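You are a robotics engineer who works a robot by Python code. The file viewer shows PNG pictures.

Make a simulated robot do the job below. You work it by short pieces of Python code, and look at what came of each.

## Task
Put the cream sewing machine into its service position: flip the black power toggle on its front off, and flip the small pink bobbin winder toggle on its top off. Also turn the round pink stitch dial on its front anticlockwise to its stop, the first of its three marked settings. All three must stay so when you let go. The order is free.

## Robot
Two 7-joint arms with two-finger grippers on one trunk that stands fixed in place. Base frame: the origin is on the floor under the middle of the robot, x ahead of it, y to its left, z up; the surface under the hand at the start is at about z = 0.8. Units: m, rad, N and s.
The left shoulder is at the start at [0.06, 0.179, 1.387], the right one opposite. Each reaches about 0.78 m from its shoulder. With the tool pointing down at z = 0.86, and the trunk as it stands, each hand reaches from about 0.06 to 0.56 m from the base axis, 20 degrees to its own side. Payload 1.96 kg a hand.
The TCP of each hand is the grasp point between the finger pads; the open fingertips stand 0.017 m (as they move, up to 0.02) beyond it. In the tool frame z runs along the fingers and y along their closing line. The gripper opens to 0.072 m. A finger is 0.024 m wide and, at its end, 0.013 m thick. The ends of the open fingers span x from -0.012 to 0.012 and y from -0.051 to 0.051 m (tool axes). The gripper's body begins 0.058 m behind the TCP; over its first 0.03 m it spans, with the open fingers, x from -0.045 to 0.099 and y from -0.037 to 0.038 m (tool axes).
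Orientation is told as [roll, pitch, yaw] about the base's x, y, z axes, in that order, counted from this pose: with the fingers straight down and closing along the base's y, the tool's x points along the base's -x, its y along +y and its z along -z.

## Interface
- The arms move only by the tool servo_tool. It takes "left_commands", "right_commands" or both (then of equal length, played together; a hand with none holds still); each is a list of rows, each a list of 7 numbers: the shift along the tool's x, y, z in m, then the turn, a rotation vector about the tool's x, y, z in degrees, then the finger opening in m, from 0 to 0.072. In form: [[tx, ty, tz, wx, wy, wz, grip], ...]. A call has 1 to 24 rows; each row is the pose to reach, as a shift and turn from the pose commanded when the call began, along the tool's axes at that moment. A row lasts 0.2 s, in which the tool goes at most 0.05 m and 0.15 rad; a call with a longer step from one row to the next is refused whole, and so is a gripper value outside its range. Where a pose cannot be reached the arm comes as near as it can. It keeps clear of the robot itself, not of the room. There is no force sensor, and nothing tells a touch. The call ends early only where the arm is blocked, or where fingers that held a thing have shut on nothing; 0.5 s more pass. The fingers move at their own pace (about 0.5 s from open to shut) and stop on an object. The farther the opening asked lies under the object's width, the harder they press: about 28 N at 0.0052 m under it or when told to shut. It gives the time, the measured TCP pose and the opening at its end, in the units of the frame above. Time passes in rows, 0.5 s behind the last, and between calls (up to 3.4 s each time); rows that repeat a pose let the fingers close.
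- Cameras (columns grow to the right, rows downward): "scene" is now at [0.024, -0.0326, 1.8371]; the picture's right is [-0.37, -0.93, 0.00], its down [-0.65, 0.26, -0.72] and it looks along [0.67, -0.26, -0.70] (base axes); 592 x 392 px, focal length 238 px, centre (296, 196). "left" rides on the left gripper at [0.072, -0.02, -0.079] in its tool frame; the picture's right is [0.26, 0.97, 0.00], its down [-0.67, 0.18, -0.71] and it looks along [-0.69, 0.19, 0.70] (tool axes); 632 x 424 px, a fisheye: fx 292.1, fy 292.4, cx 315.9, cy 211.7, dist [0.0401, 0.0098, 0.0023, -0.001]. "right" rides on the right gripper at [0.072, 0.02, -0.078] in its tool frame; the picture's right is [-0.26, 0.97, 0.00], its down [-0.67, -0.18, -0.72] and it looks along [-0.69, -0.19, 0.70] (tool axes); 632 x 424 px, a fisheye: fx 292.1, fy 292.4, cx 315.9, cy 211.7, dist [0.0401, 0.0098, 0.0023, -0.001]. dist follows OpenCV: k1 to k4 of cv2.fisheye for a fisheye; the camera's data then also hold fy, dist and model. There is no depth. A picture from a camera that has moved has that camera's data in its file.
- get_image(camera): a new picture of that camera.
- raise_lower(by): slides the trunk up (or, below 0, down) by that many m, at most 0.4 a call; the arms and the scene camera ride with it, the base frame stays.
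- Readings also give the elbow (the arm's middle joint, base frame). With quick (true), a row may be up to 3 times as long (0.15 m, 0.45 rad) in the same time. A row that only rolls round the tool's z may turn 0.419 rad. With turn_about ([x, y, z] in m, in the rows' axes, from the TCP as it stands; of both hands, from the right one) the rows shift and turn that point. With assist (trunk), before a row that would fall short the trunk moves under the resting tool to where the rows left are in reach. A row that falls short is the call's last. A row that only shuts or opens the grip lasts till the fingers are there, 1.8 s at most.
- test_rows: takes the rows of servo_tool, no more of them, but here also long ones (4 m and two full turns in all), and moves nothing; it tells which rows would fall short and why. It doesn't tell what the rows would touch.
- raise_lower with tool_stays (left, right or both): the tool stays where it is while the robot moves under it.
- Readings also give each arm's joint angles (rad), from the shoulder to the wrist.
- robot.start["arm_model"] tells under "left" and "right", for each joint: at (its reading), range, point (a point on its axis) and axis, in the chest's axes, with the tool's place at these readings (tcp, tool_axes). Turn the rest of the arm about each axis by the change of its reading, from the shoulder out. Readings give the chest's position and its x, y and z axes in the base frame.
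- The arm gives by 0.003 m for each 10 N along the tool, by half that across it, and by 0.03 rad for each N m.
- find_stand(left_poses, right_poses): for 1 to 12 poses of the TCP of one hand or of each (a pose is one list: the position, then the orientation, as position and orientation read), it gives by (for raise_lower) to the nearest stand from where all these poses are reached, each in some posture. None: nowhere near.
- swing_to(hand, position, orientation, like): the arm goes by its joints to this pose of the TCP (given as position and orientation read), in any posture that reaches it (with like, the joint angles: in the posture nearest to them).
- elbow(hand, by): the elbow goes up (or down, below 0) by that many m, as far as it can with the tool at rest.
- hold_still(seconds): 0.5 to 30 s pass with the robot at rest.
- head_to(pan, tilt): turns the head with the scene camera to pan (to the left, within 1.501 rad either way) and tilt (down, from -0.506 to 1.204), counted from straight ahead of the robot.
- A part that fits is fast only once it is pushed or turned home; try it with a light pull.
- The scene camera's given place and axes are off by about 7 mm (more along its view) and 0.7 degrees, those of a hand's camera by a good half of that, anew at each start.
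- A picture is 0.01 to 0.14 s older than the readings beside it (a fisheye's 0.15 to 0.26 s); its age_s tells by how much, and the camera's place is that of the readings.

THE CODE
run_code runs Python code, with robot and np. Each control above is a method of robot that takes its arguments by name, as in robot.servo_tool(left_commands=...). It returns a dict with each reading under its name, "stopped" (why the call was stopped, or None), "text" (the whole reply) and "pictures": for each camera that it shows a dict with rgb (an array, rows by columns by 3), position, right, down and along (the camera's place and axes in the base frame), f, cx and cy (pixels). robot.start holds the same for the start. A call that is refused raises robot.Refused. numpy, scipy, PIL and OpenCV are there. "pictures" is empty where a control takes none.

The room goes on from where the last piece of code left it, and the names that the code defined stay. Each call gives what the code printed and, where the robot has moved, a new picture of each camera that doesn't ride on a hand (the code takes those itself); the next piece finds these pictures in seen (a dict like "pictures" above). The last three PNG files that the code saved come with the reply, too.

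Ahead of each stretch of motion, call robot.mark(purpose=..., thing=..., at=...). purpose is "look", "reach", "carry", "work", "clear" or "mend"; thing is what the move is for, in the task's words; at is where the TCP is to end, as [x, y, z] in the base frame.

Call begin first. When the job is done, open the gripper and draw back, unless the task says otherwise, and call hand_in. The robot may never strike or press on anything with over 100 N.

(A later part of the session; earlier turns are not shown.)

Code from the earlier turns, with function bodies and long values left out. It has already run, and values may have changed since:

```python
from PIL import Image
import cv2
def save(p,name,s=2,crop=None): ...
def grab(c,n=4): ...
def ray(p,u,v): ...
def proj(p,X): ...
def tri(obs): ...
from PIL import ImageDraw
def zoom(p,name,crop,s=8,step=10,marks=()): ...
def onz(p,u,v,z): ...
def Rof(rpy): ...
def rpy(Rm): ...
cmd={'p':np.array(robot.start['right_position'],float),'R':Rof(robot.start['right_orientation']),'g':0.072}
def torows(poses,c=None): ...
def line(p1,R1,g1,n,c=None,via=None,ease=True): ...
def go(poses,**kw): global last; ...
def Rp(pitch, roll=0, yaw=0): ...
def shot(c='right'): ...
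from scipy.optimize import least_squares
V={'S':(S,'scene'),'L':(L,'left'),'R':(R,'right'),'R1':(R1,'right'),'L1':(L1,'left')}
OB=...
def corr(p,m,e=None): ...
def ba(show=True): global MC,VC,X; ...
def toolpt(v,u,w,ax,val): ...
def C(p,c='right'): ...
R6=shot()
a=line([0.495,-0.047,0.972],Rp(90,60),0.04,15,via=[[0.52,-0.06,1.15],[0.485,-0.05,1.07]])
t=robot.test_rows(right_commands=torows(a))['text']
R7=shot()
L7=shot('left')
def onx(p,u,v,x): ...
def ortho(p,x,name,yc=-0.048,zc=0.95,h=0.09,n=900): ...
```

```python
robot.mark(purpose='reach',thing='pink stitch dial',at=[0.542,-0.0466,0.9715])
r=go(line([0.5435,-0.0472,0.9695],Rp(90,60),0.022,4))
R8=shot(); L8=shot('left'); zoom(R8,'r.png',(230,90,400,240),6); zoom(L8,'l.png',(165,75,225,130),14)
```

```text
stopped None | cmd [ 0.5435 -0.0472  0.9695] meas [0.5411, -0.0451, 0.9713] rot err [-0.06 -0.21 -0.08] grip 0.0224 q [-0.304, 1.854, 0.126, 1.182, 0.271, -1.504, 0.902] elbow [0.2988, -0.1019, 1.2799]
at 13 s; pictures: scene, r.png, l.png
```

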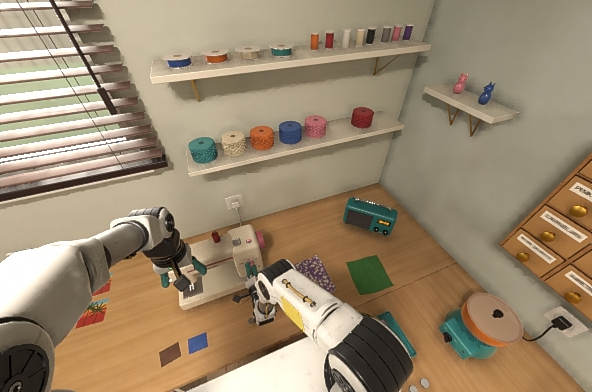

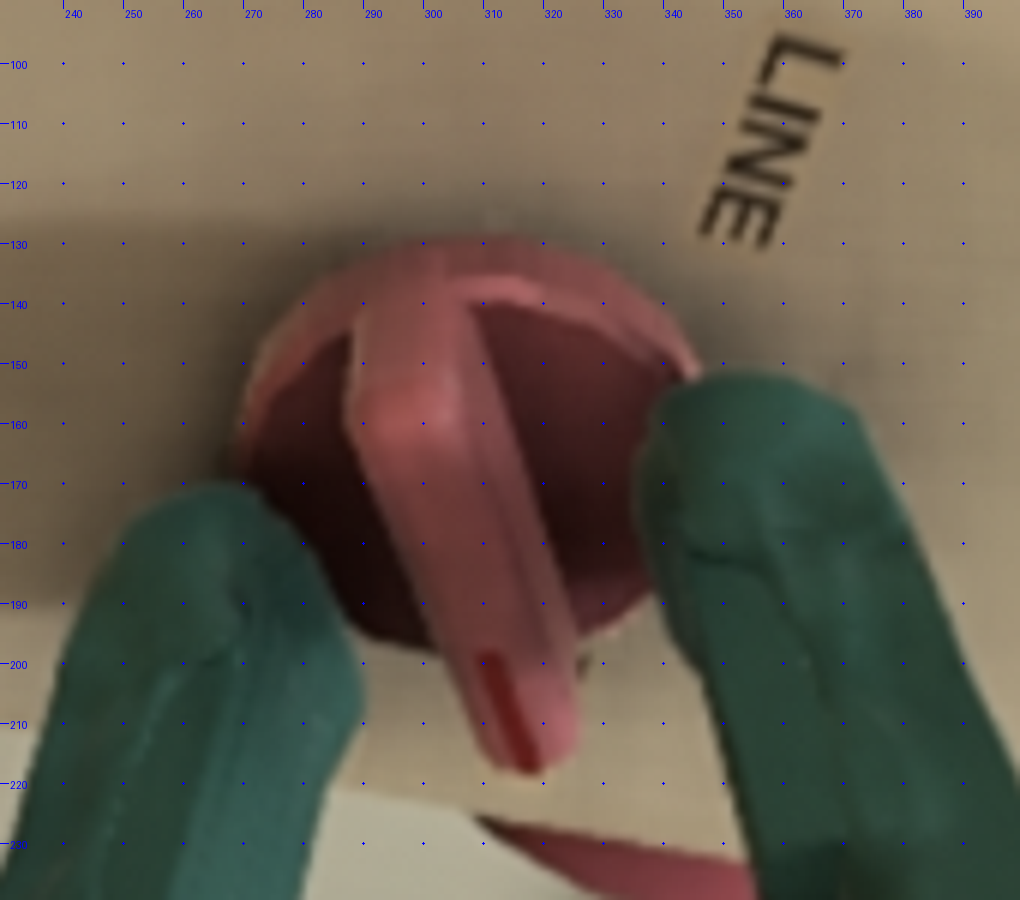

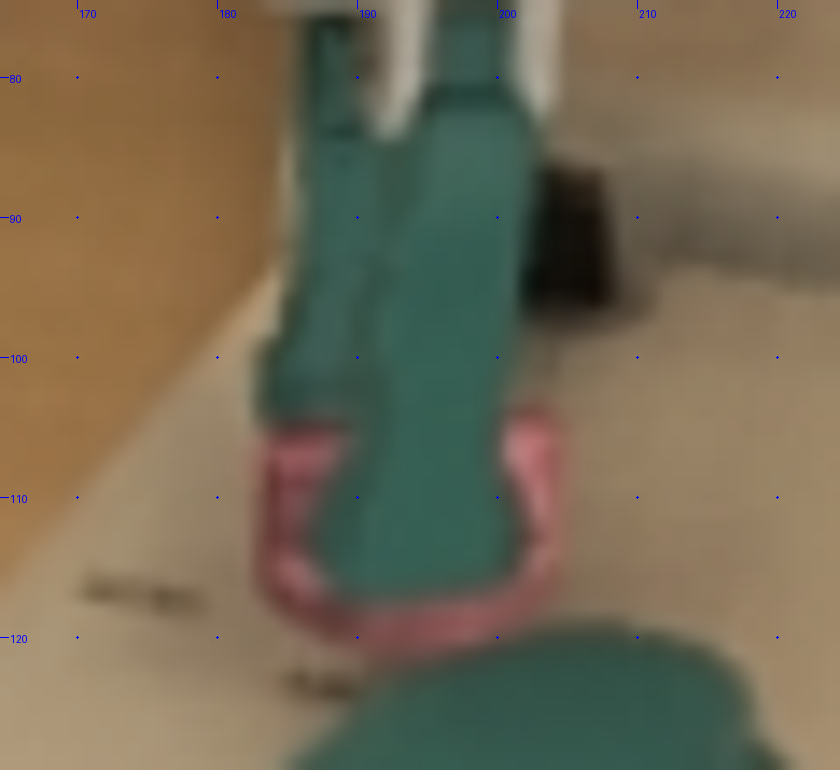

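```python
V['R8']=(R8,'right')
OB['labL']['R8']=(358,112.7);OB['fin']['R8']=(296,158);OB['finR']['R8']=(318,218)
ba(False)
c=(X['fin']+X['finR'])/2; off=R8['R'].T@(c-R8['tcp']); print(c,off,MC['right'])
if np.hypot(*off[:2])<0.003:
    robot.mark(purpose='work',thing='pink stitch dial',at=[0.542,-0.0466,0.9715])
    r=go([(cmd['p'],cmd['R'],0.0)])
    if r['right_gripper_width']>0.002:
        r=go(line(cmd['p'],Rp(90,-60),0.0,11))
R9=shot(); L9=shot('left'); save(R9,'r.png'); zoom(L9,'l.png',(165,75,225,130),14); ortho(C(R9),0.551,'o.png',zc=0.97,h=0.05)
```

```text
[ 0.55111126 -0.04660906  0.97085076] [-0.00104423 -0.00115609  0.01001386] [ 0.00162928  0.0013778  -0.00277926  0.0009728  -0.00199354 -0.00263192]
stopped None | cmd [ 0.5435 -0.0472  0.9695] meas [0.5408, -0.0455, 0.9708] rot err [ 0.19 -0.16 -0.02] grip 0.008 q [-0.304, 1.852, 0.126, 1.185, 0.271, -1.504, 0.902] elbow [0.2988, -0.1019, 1.2799]
stopped None | cmd [ 0.5435 -0.0472  0.9695] meas [0.5414, -0.0436, 0.9717] rot err [-0.31 -0.26 -0.15] grip 0.008 q [-0.642, 1.868, -0.22, 1.183, 0.7, -1.374, -0.941] elbow [0.262, -0.0344, 1.2735]
at 17 s; pictures: scene, r.png, l.png, o.png
```

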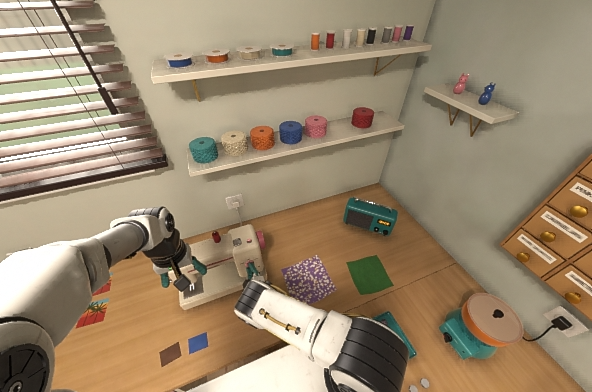

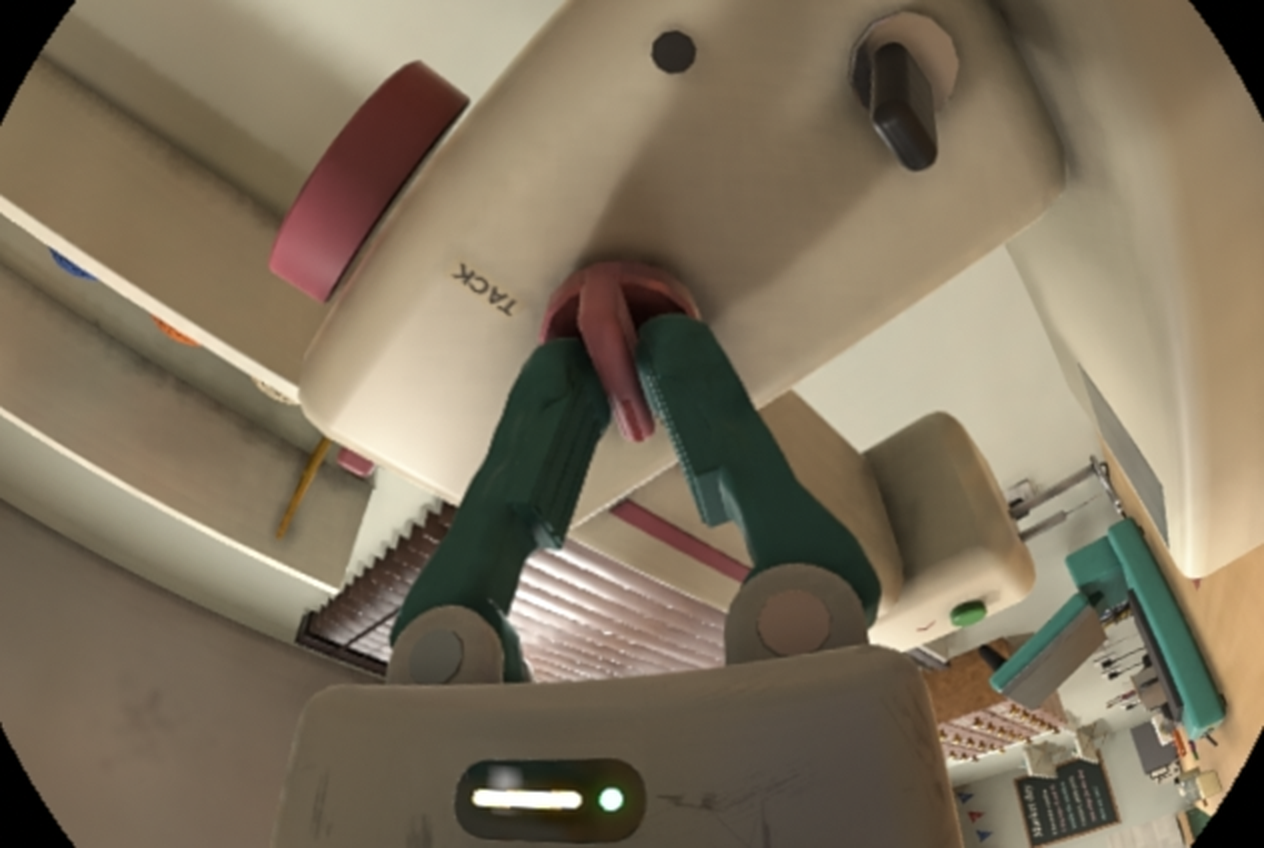

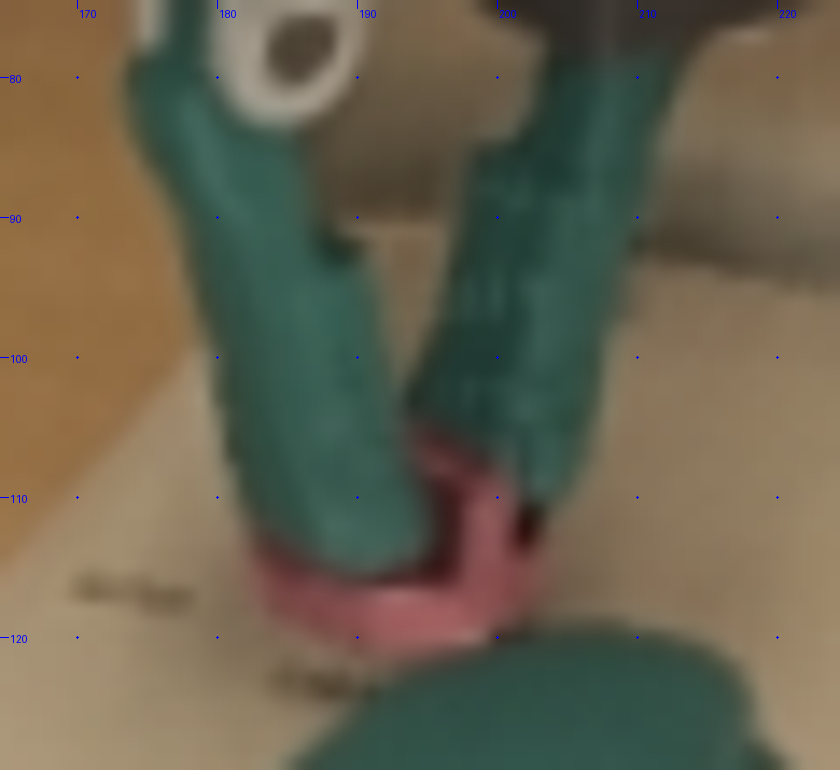

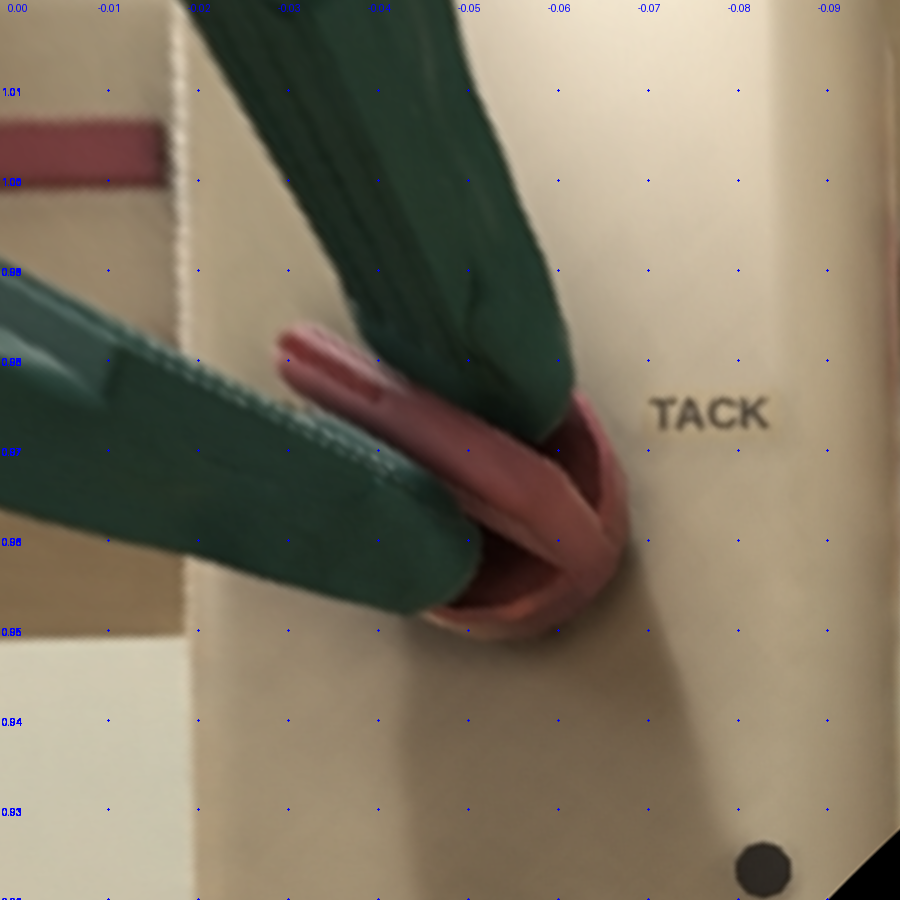

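```python
robot.mark(purpose='work',thing='pink stitch dial',at=[0.542,-0.0466,0.9715])
r=go(line(cmd['p'],Rp(90,-64),0.0,2))
R10=shot(); zoom(R9,'r9.png',(250,110,380,240),6); zoom(R10,'r10.png',(250,110,380,240),6); ortho(C(R10),0.551,'o.png',zc=0.97,h=0.05)
```

```text
stopped None | cmd [ 0.5435 -0.0472  0.9695] meas [0.5413, -0.0437, 0.9716] rot err [-0.18 -0.27  0.59] grip 0.0086 q [-0.649, 1.871, -0.227, 1.18, 0.71, -1.368, -0.995] elbow [0.2631, -0.0364, 1.2745]
at 17 s; pictures: scene, r9.png, r10.png, o.png
```

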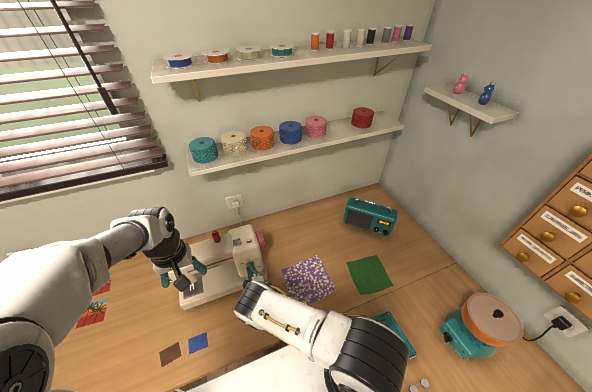

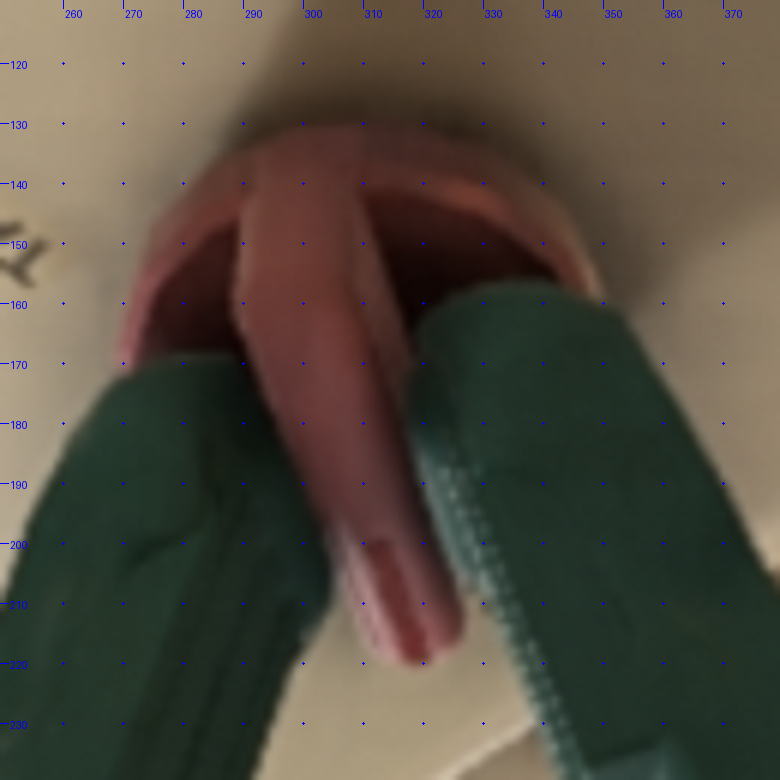

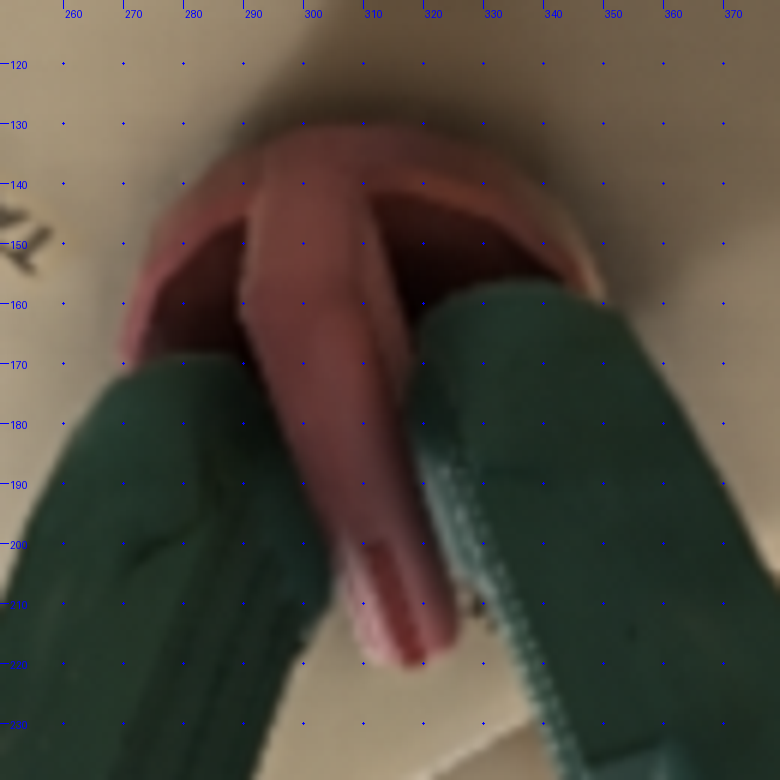

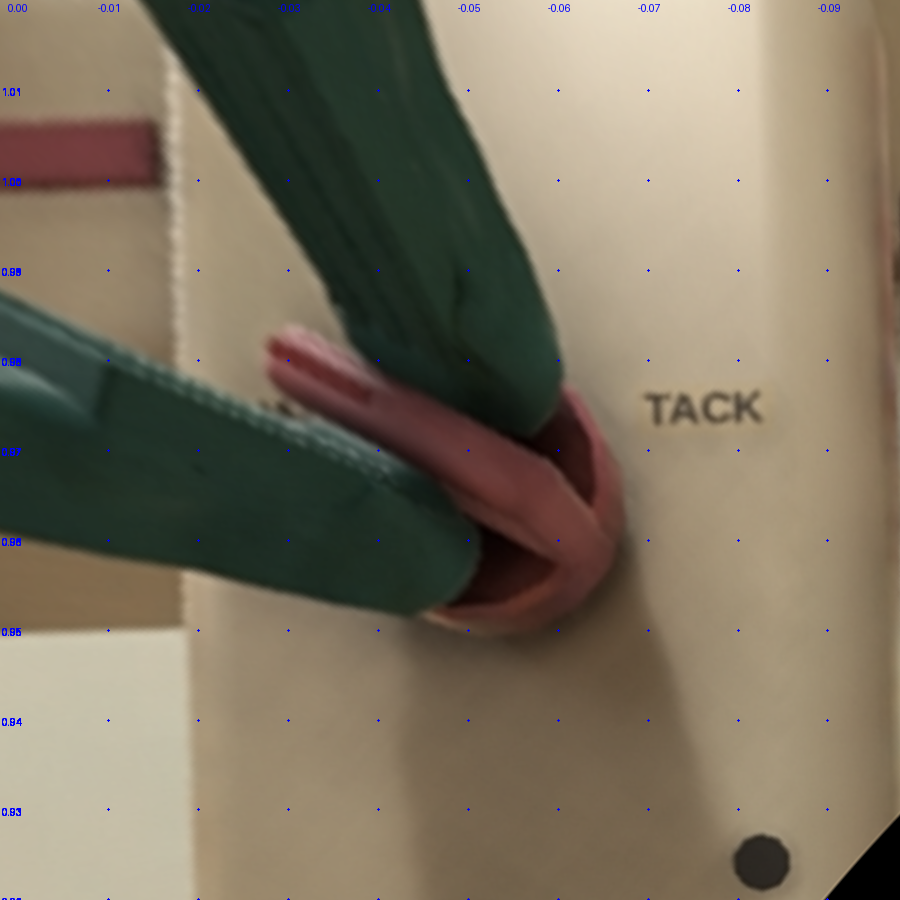

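```python
robot.mark(purpose='clear',thing='pink stitch dial',at=[0.518,-0.046,0.971])
p=cmd['p'].copy(); Rr=cmd['R']
r=go([(p,Rr,0.016),(p+[-0.001,0,0],Rr,0.024),(p+[-0.004,0,0],Rr,0.024),(p+[-0.014,0,0],Rr,0.024),(p+[-0.024,0,0],Rr,0.024)])
R11=shot()
a=line([0.546,-0.0535,0.928],Rp(70,-90),0.0,7,via=[[0.508,-0.05,0.945],[0.52,-0.0535,0.927]])
t=robot.test_rows(right_commands=torows(a))['text']; print(t)
if 'every row' in t:
    robot.mark(purpose='reach',thing='black power toggle',at=[0.544,-0.0515,0.930])
    r=go(a)
R12=shot(); save(R12,'r.png'); zoom(R12,'r2.png',(250,100,420,240),6,marks=[]); ortho(C(R11),0.551,'o.png',zc=0.97,h=0.05)
print(proj(C(R12),X['btip']),proj(C(R12),X['bbase']))
```

```text
stopped None | cmd [ 0.5195 -0.0472  0.9695] meas [0.5154, -0.0468, 0.971] rot err [ 0.17  0.09 -0.05] grip 0.0235 q [-0.696, 1.859, -0.216, 1.269, 0.752, -1.426, -0.972] elbow [0.2561, -0.0229, 1.2786]
every row is in reach
stopped None | cmd [ 0.546  -0.0535  0.928 ] meas [0.5434, -0.0531, 0.9292] rot err [-0.21 -0.03 -0.13] grip 0.0 q [-0.696, 1.81, -0.316, 1.258, 0.682, -0.972, -1.358] elbow [0.2599, -0.0247, 1.291]
[372.13324088 171.93254238] [369.15826497 138.47276651]
at 21 s; pictures: scene, r.png, r2.png, o.png
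```

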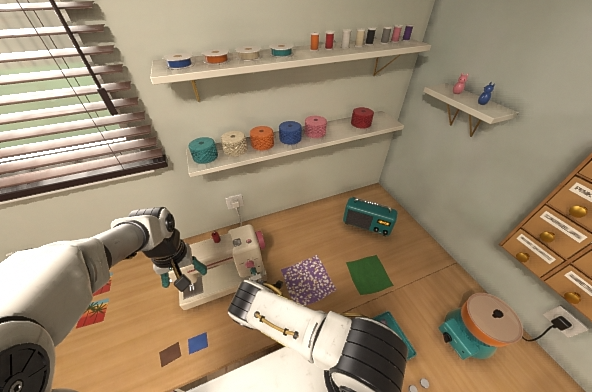

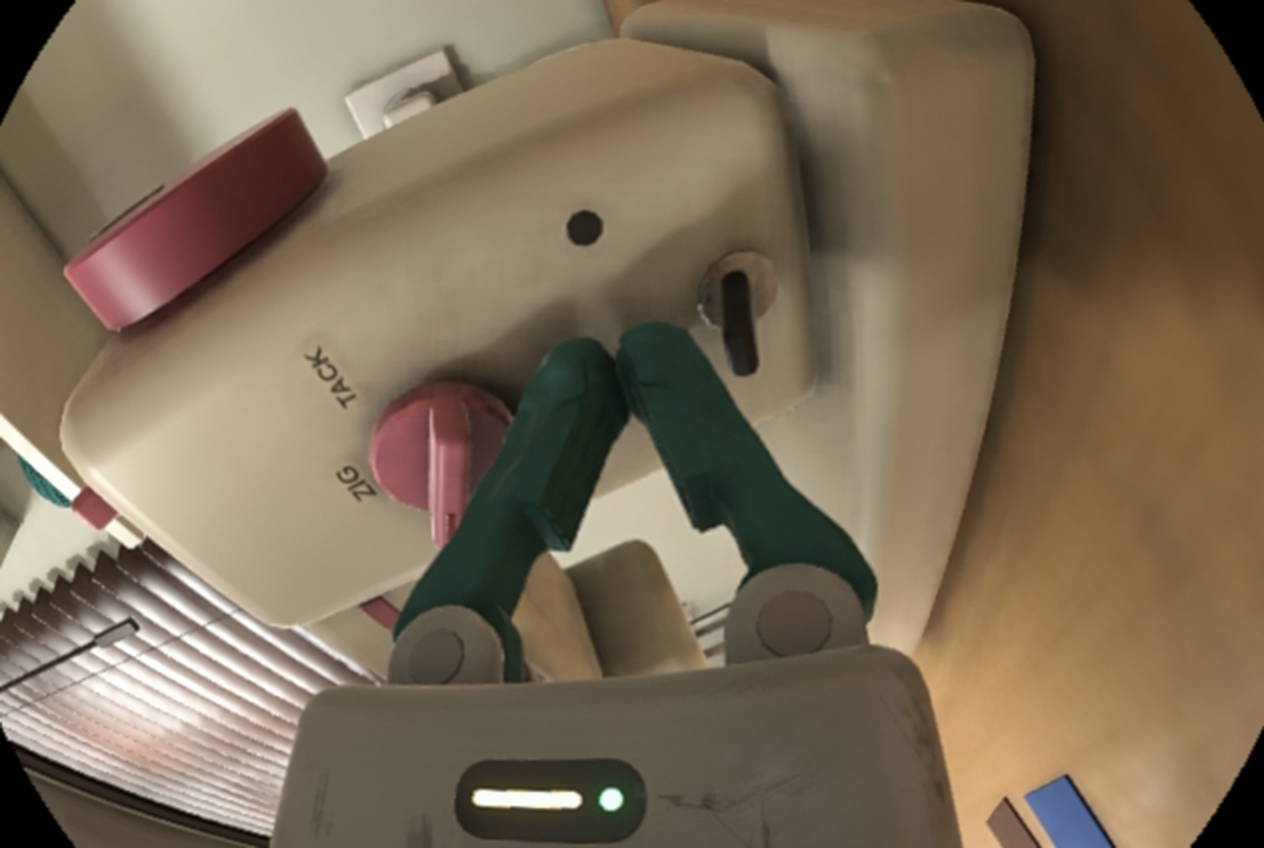

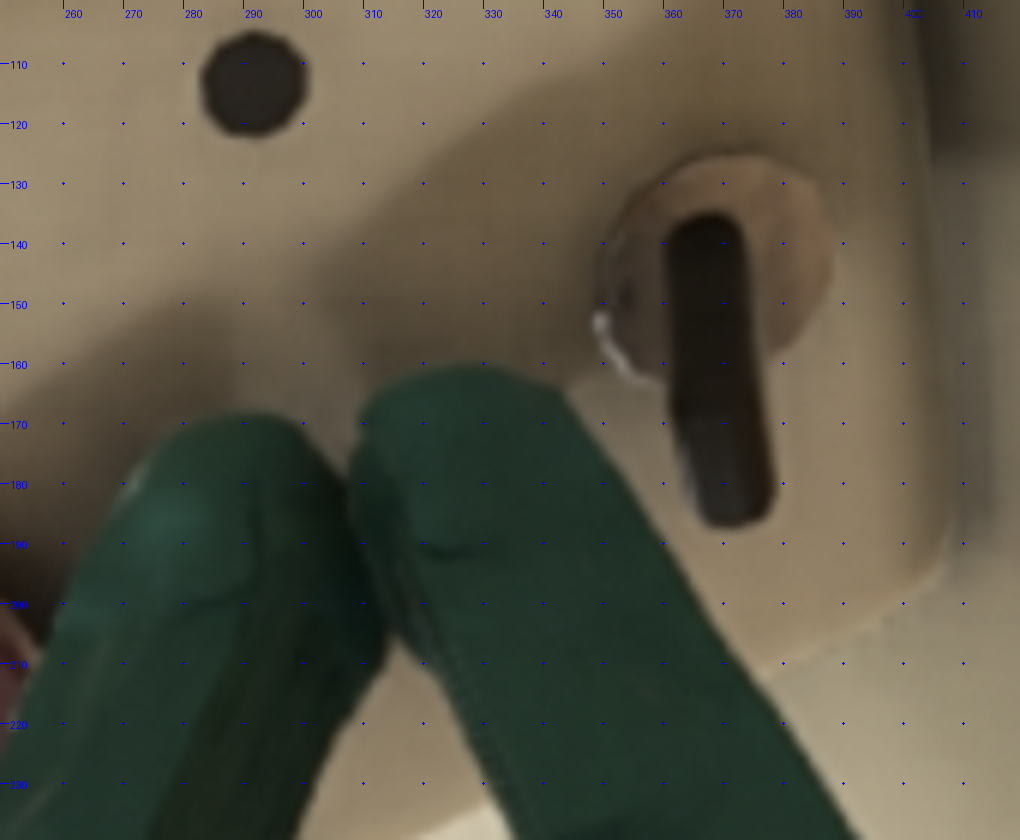

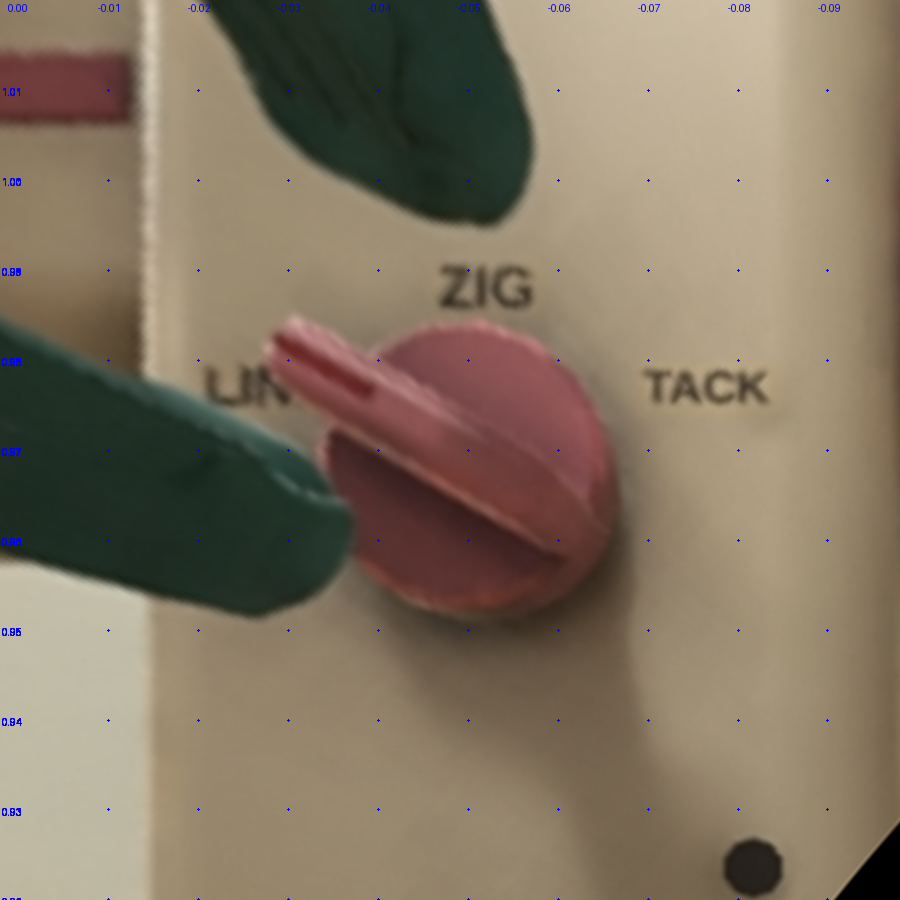

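```python
V['R12']=(R12,'right');V['R9']=(R9,'right')
OB['lamp']['R12']=(291.8,113.5);OB['btip']['R12']=(370.4,176.5);OB['bbase']['R12']=(368.7,144);OB['labM']['R12']=(177.5,241.3);OB['labR']['R12']=(165,188.5)
OB['lamp']['R9']=(336.5,25.5);OB['labR']['R9']=(241.5,144.5);OB['bbase']['R9']=(452,32);OB['btip']['R9']=(453,69)
ba(False)
for k in ['lamp','btip','bbase','labM','labR']: print(k,X[k].round(4),(X[k]-R12['tcp']).round(4),{v:(proj(VC[v],X[k])-uv).round(1).tolist() for v,uv in OB[k].items()})
print(MC['right'])
for uv in [(343,165),(355,182),(365,198),(380,219)]:
    t=toolpt('R12',*uv,0,0.008); print(t,(R12['tcp']+R12['R']@t).round(4))
```

```text
lamp [ 0.5696 -0.0797  0.9219] [ 0.0262 -0.0266 -0.0073] {'L': [0.1, -0.0], 'R': [0.1, 0.0], 'S': [0.1, -0.2], 'R1': [0.1, -0.0], 'R7': [0.5, -0.0], 'L7': [-0.4, -0.1], 'R12': [0.2, 0.4], 'R9': [-0.0, -0.4]}
btip [ 0.548  -0.0496  0.9018] [ 0.0046  0.0035 -0.0274] {'L': [-0.1, 0.4], 'R': [0.2, 0.6], 'R7': [-0.1, 0.3], 'R12': [0.2, -0.4], 'R9': [0.0, 0.4]}
bbase [ 0.5699 -0.0502  0.891 ] [ 0.0265  0.0029 -0.0382] {'L': [-0.3, -0.2], 'R': [-0.6, 0.2], 'R7': [-0.2, -0.1], 'R12': [-0.0, -0.6], 'R9': [0.1, 0.6]}
labM [ 0.5699 -0.0444  0.9974] [0.0265 0.0087 0.0682] {'R': [0.1, -0.3], 'S': [-0.1, 0.2], 'R1': [0.0, -0.2], 'R7': [-0.2, -0.3], 'L7': [0.4, 0.0], 'R12': [-0.5, -0.1]}
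labR [ 0.5697 -0.0731  0.9851] [ 0.0263 -0.02    0.0559] {'L': [0.2, -0.1], 'R': [-0.0, 0.1], 'S': [0.1, -0.1], 'R1': [0.2, 0.0], 'R12': [-0.0, 0.7], 'R9': [-0.2, -0.7]}
[ 0.00347818 -0.00121683 -0.00263051  0.00259064 -0.00164178 -0.00600727]
[0.008  0.0142 0.0099] [ 0.5478 -0.0611  0.9125]
[ 0.008   0.0179 -0.0017] [ 0.5356 -0.0611  0.913 ]
[ 0.008   0.0205 -0.0109] [ 0.5261 -0.0612  0.9137]
[ 0.008   0.0241 -0.0215] [ 0.5149 -0.0612  0.914 ]
at 21 s; pictures: none, as the robot has not moved
```

```python
robot.mark(purpose='work',thing='black power toggle',at=[0.5435,-0.051,0.905])
r=go(line([0.546,-0.0515,0.904],Rp(70,-90),0.0,4))
R13=shot(); save(R13,'r.png'); zoom(R13,'r2.png',(250,100,420,240),6)
def btip(a): return X['bbase']+0.0244*np.array([-np.cos(np.radians(a)),0,np.sin(np.radians(a))])
for a in (26,0,-10,-20,-26): print(a,proj(C(R13),btip(a)).round(1))
print(proj(C(R13),X['bbase']))
```

```text
stopped None | cmd [ 0.546  -0.0515  0.904 ] meas [0.5423, -0.0503, 0.905] rot err [-0.21  0.03 -0.11] grip 0.0 q [-0.613, 1.892, -0.237, 1.121, 0.649, -0.986, -1.457] elbow [0.2657, -0.0475, 1.2724]
26 [315.9 194.4]
0 [342.5 186.8]
-10 [351.6 182. ]
-20 [359.5 176.5]
-26 [363.4 173. ]
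[321.26982031 157.94189723]
at 22 s; pictures: scene, r.png, r2.png
```

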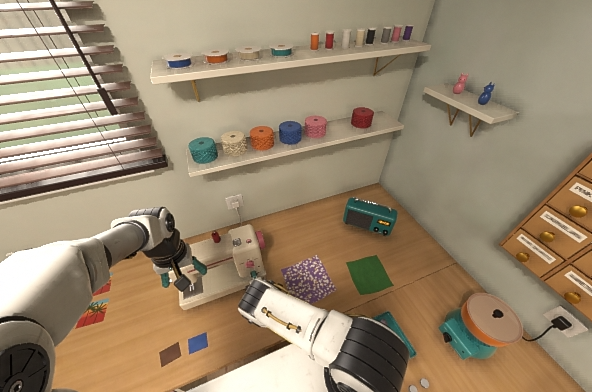

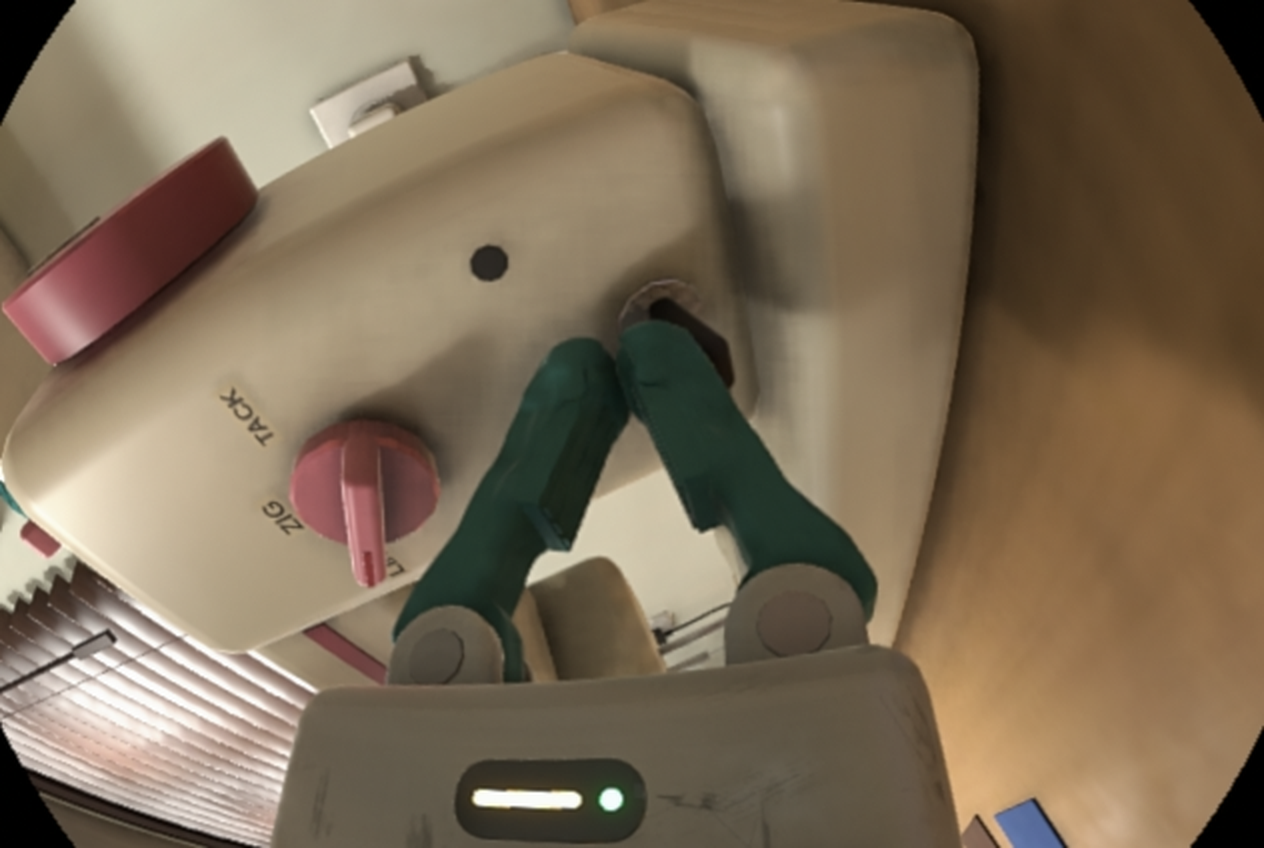

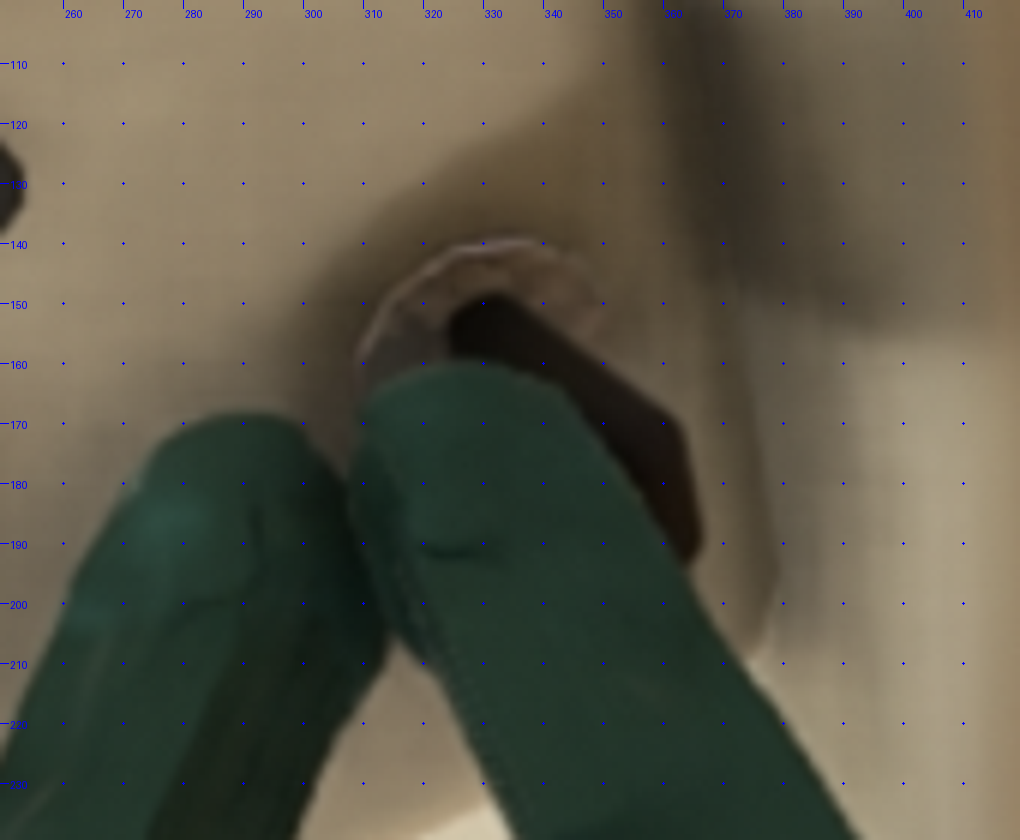

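```python
print(r['text'])
def fitpose(p,obs):
    p=C(p)
    s=least_squares(lambda e:np.concatenate([(proj(corr(p,np.zeros(6),e),X[k])-uv)/0.5 for k,uv in obs.items()]+[e[:3]/0.004,e[3:]/0.005]),np.zeros(6),x_scale=0.01)
    print('pose fix',s.x.round(4),s.cost); return corr(p,np.zeros(6),s.x)
q=fitpose(R13,{'lamp':(244.3,131.2),'labR':(123,208),'labM':(141,259),'bbase':(329,158.5)})
for a in (0,-5,-10,-15,-20,-26): print(a,proj(q,btip(a)).round(1))
L13=shot('left'); zoom(L13,'l.png',(130,50,250,190),7)
```

```text
clock: 22.5
left_position: [0.3862, 0.1131, 1.3078]
left_orientation: [0.001, 0.002, 0.0]
left_gripper_width: 0.0721
left_joint angles: [-0.159, 0.084, 0.04, 2.114, -0.003, 0.944, 0.202]
left_elbow: [0.117, 0.1665, 1.6519]
right_position: [0.5423, -0.0503, 0.905]
right_orientation: [-1.218, 0.002, 1.571]
right_gripper_width: 0.0
right_joint angles: [-0.613, 1.892, -0.237, 1.121, 0.649, -0.986, -1.457]
right_elbow: [0.2657, -0.0475, 1.2724]
right joints allow a turn about the tool's z of: [3.316, -0.175]
trunk travel left (down, up): [-0.932, 0.058]
chest position: [0.0025, 0.0002, 1.3864]
chest axes: [[1.0, 0.0, -0.0017], [0.0, 1.0, -0.0004], [0.0017, 0.0004, 1.0]]
head pan, tilt: [-0.377, 0.77]
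pose fix [-0.0047  0.0041 -0.0022  0.0001 -0.0016  0.0047] 10.190000607646738
0 [352.4 186.6]
-5 [357.  184.3]
-10 [361.3 181.9]
-15 [365.3 179.2]
-20 [368.9 176.5]
-26 [372.7 173. ]
at 22 s; pictures: l.png
```

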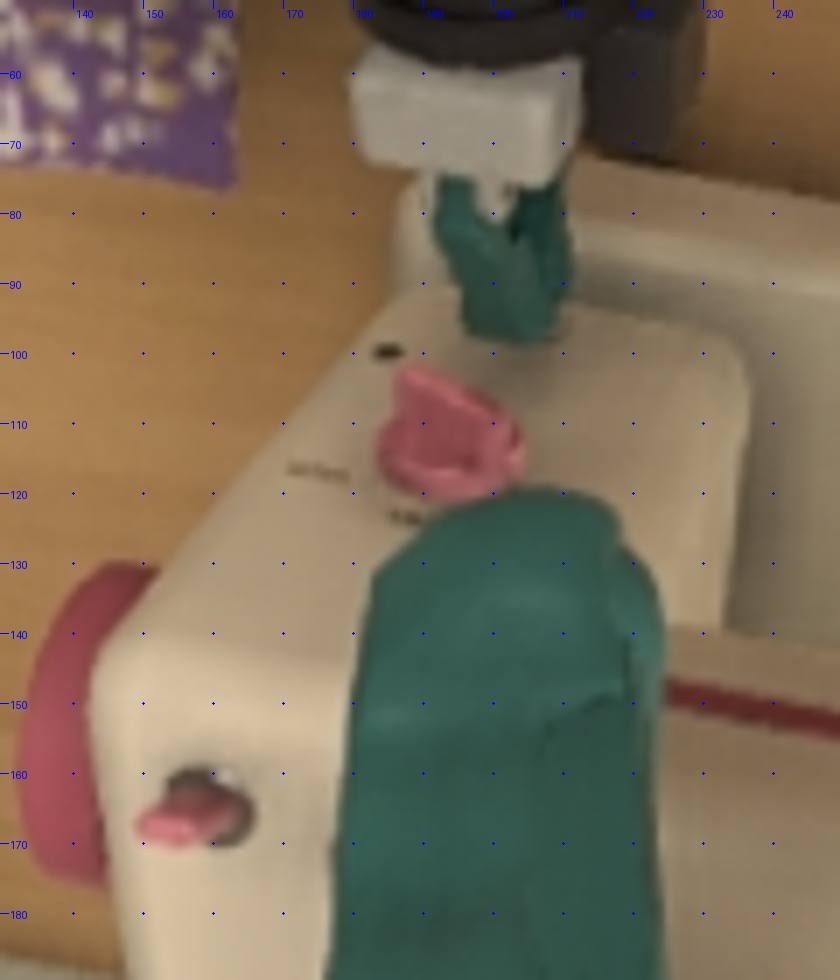

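```python
robot.mark(purpose='work',thing='black power toggle',at=[0.543,-0.051,0.899])
r=go(line([0.546,-0.0515,0.898],Rp(70,-90),0.0,2))
R14=shot(); save(R14,'r.png'); zoom(R14,'r2.png',(210,100,420,240),5)
for a in (26,0,-10,-20,-26): print(a,proj(C(R14),btip(a)).round(1))
print(proj(C(R14),X['bbase']),proj(C(R14),X['lamp']))
```

```text
stopped None | cmd [ 0.546  -0.0515  0.898 ] meas [0.5426, -0.0513, 0.9018] rot err [ 0.02 -0.12  0.14] grip 0.0 q [-0.567, 1.906, -0.194, 1.086, 0.611, -1.0, -1.496] elbow [0.2687, -0.0531, 1.2677]
26 [308.2 198.5]
0 [334.7 191. ]
-10 [343.9 186.1]
-20 [351.9 180.6]
-26 [356. 177.]
[314.810649   161.44806626] [225.21711725 136.26218849]
at 23 s; pictures: scene, r.png, r2.png
```

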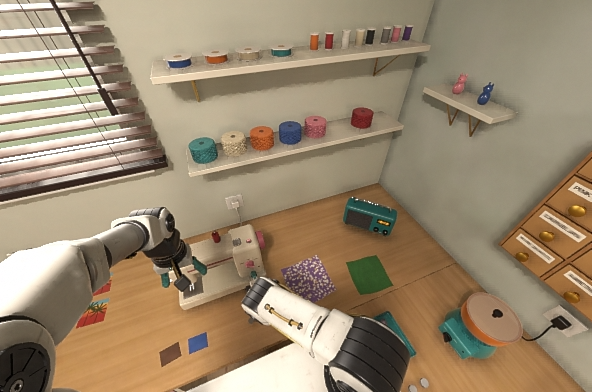

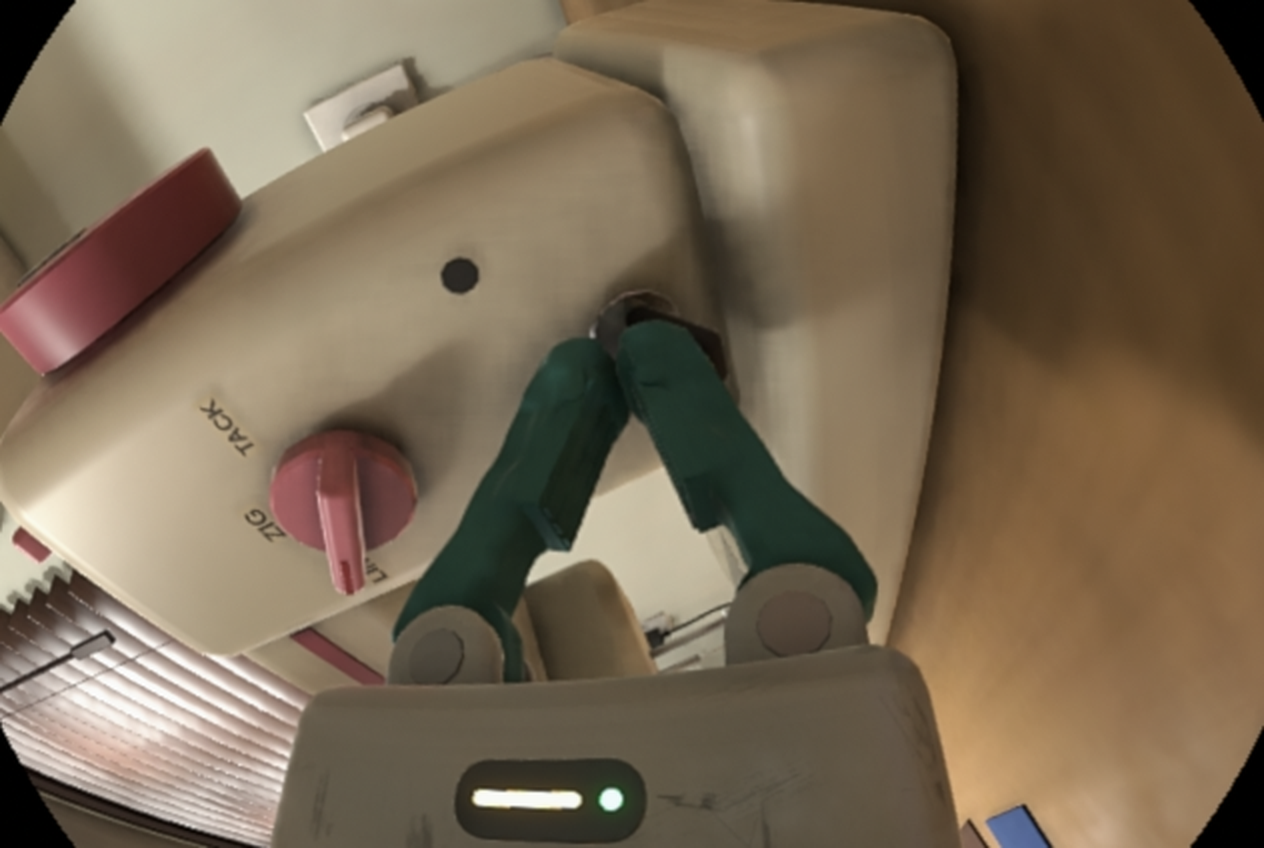

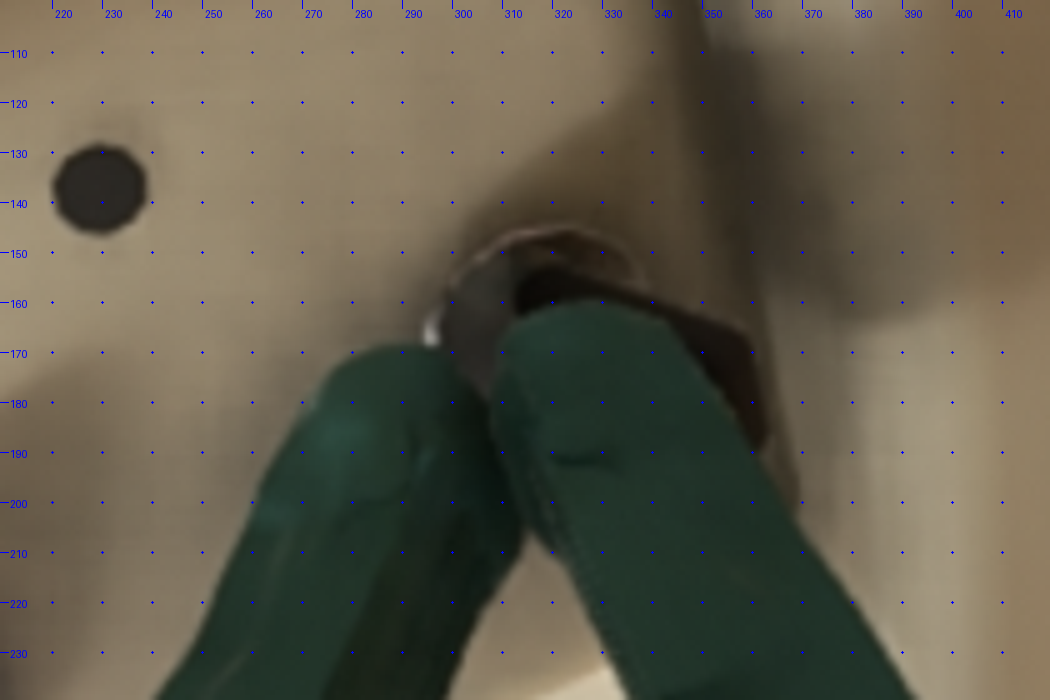

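```python
a=line([0.465,-0.055,0.945],Rp(70,-85),0.0,7,via=[[0.52,-0.052,0.92]])
a=[(p,Rm,g) for (p,Rm,_),g in zip(a,[0,0,0,0.018,0.04,0.06,0.072])]
robot.mark(purpose='clear',thing='black power toggle',at=[0.463,-0.055,0.946])
r=go(a)
R15=shot(); L15=shot('left'); save(R15,'r.png'); zoom(L15,'l.png',(130,50,250,190),7)
u,v=proj(C(R15),X['bbase']).astype(int); zoom(R15,'r2.png',(u-70,v-40,u+50,v+50),8,marks=[btip(a) for a in (26,0,-26)]+[X['bbase'],X['lamp']])
```

```text
stopped None | cmd [ 0.465 -0.055  0.945] meas [0.4622, -0.0541, 0.9472] rot err [-0.32 -0.06 -0.02] grip 0.0715 q [-0.663, 1.672, -0.115, 1.62, 0.604, -1.272, -1.292] elbow [0.2712, -0.0197, 1.3263]
at 25 s; pictures: scene, r.png, l.png, r2.png
```

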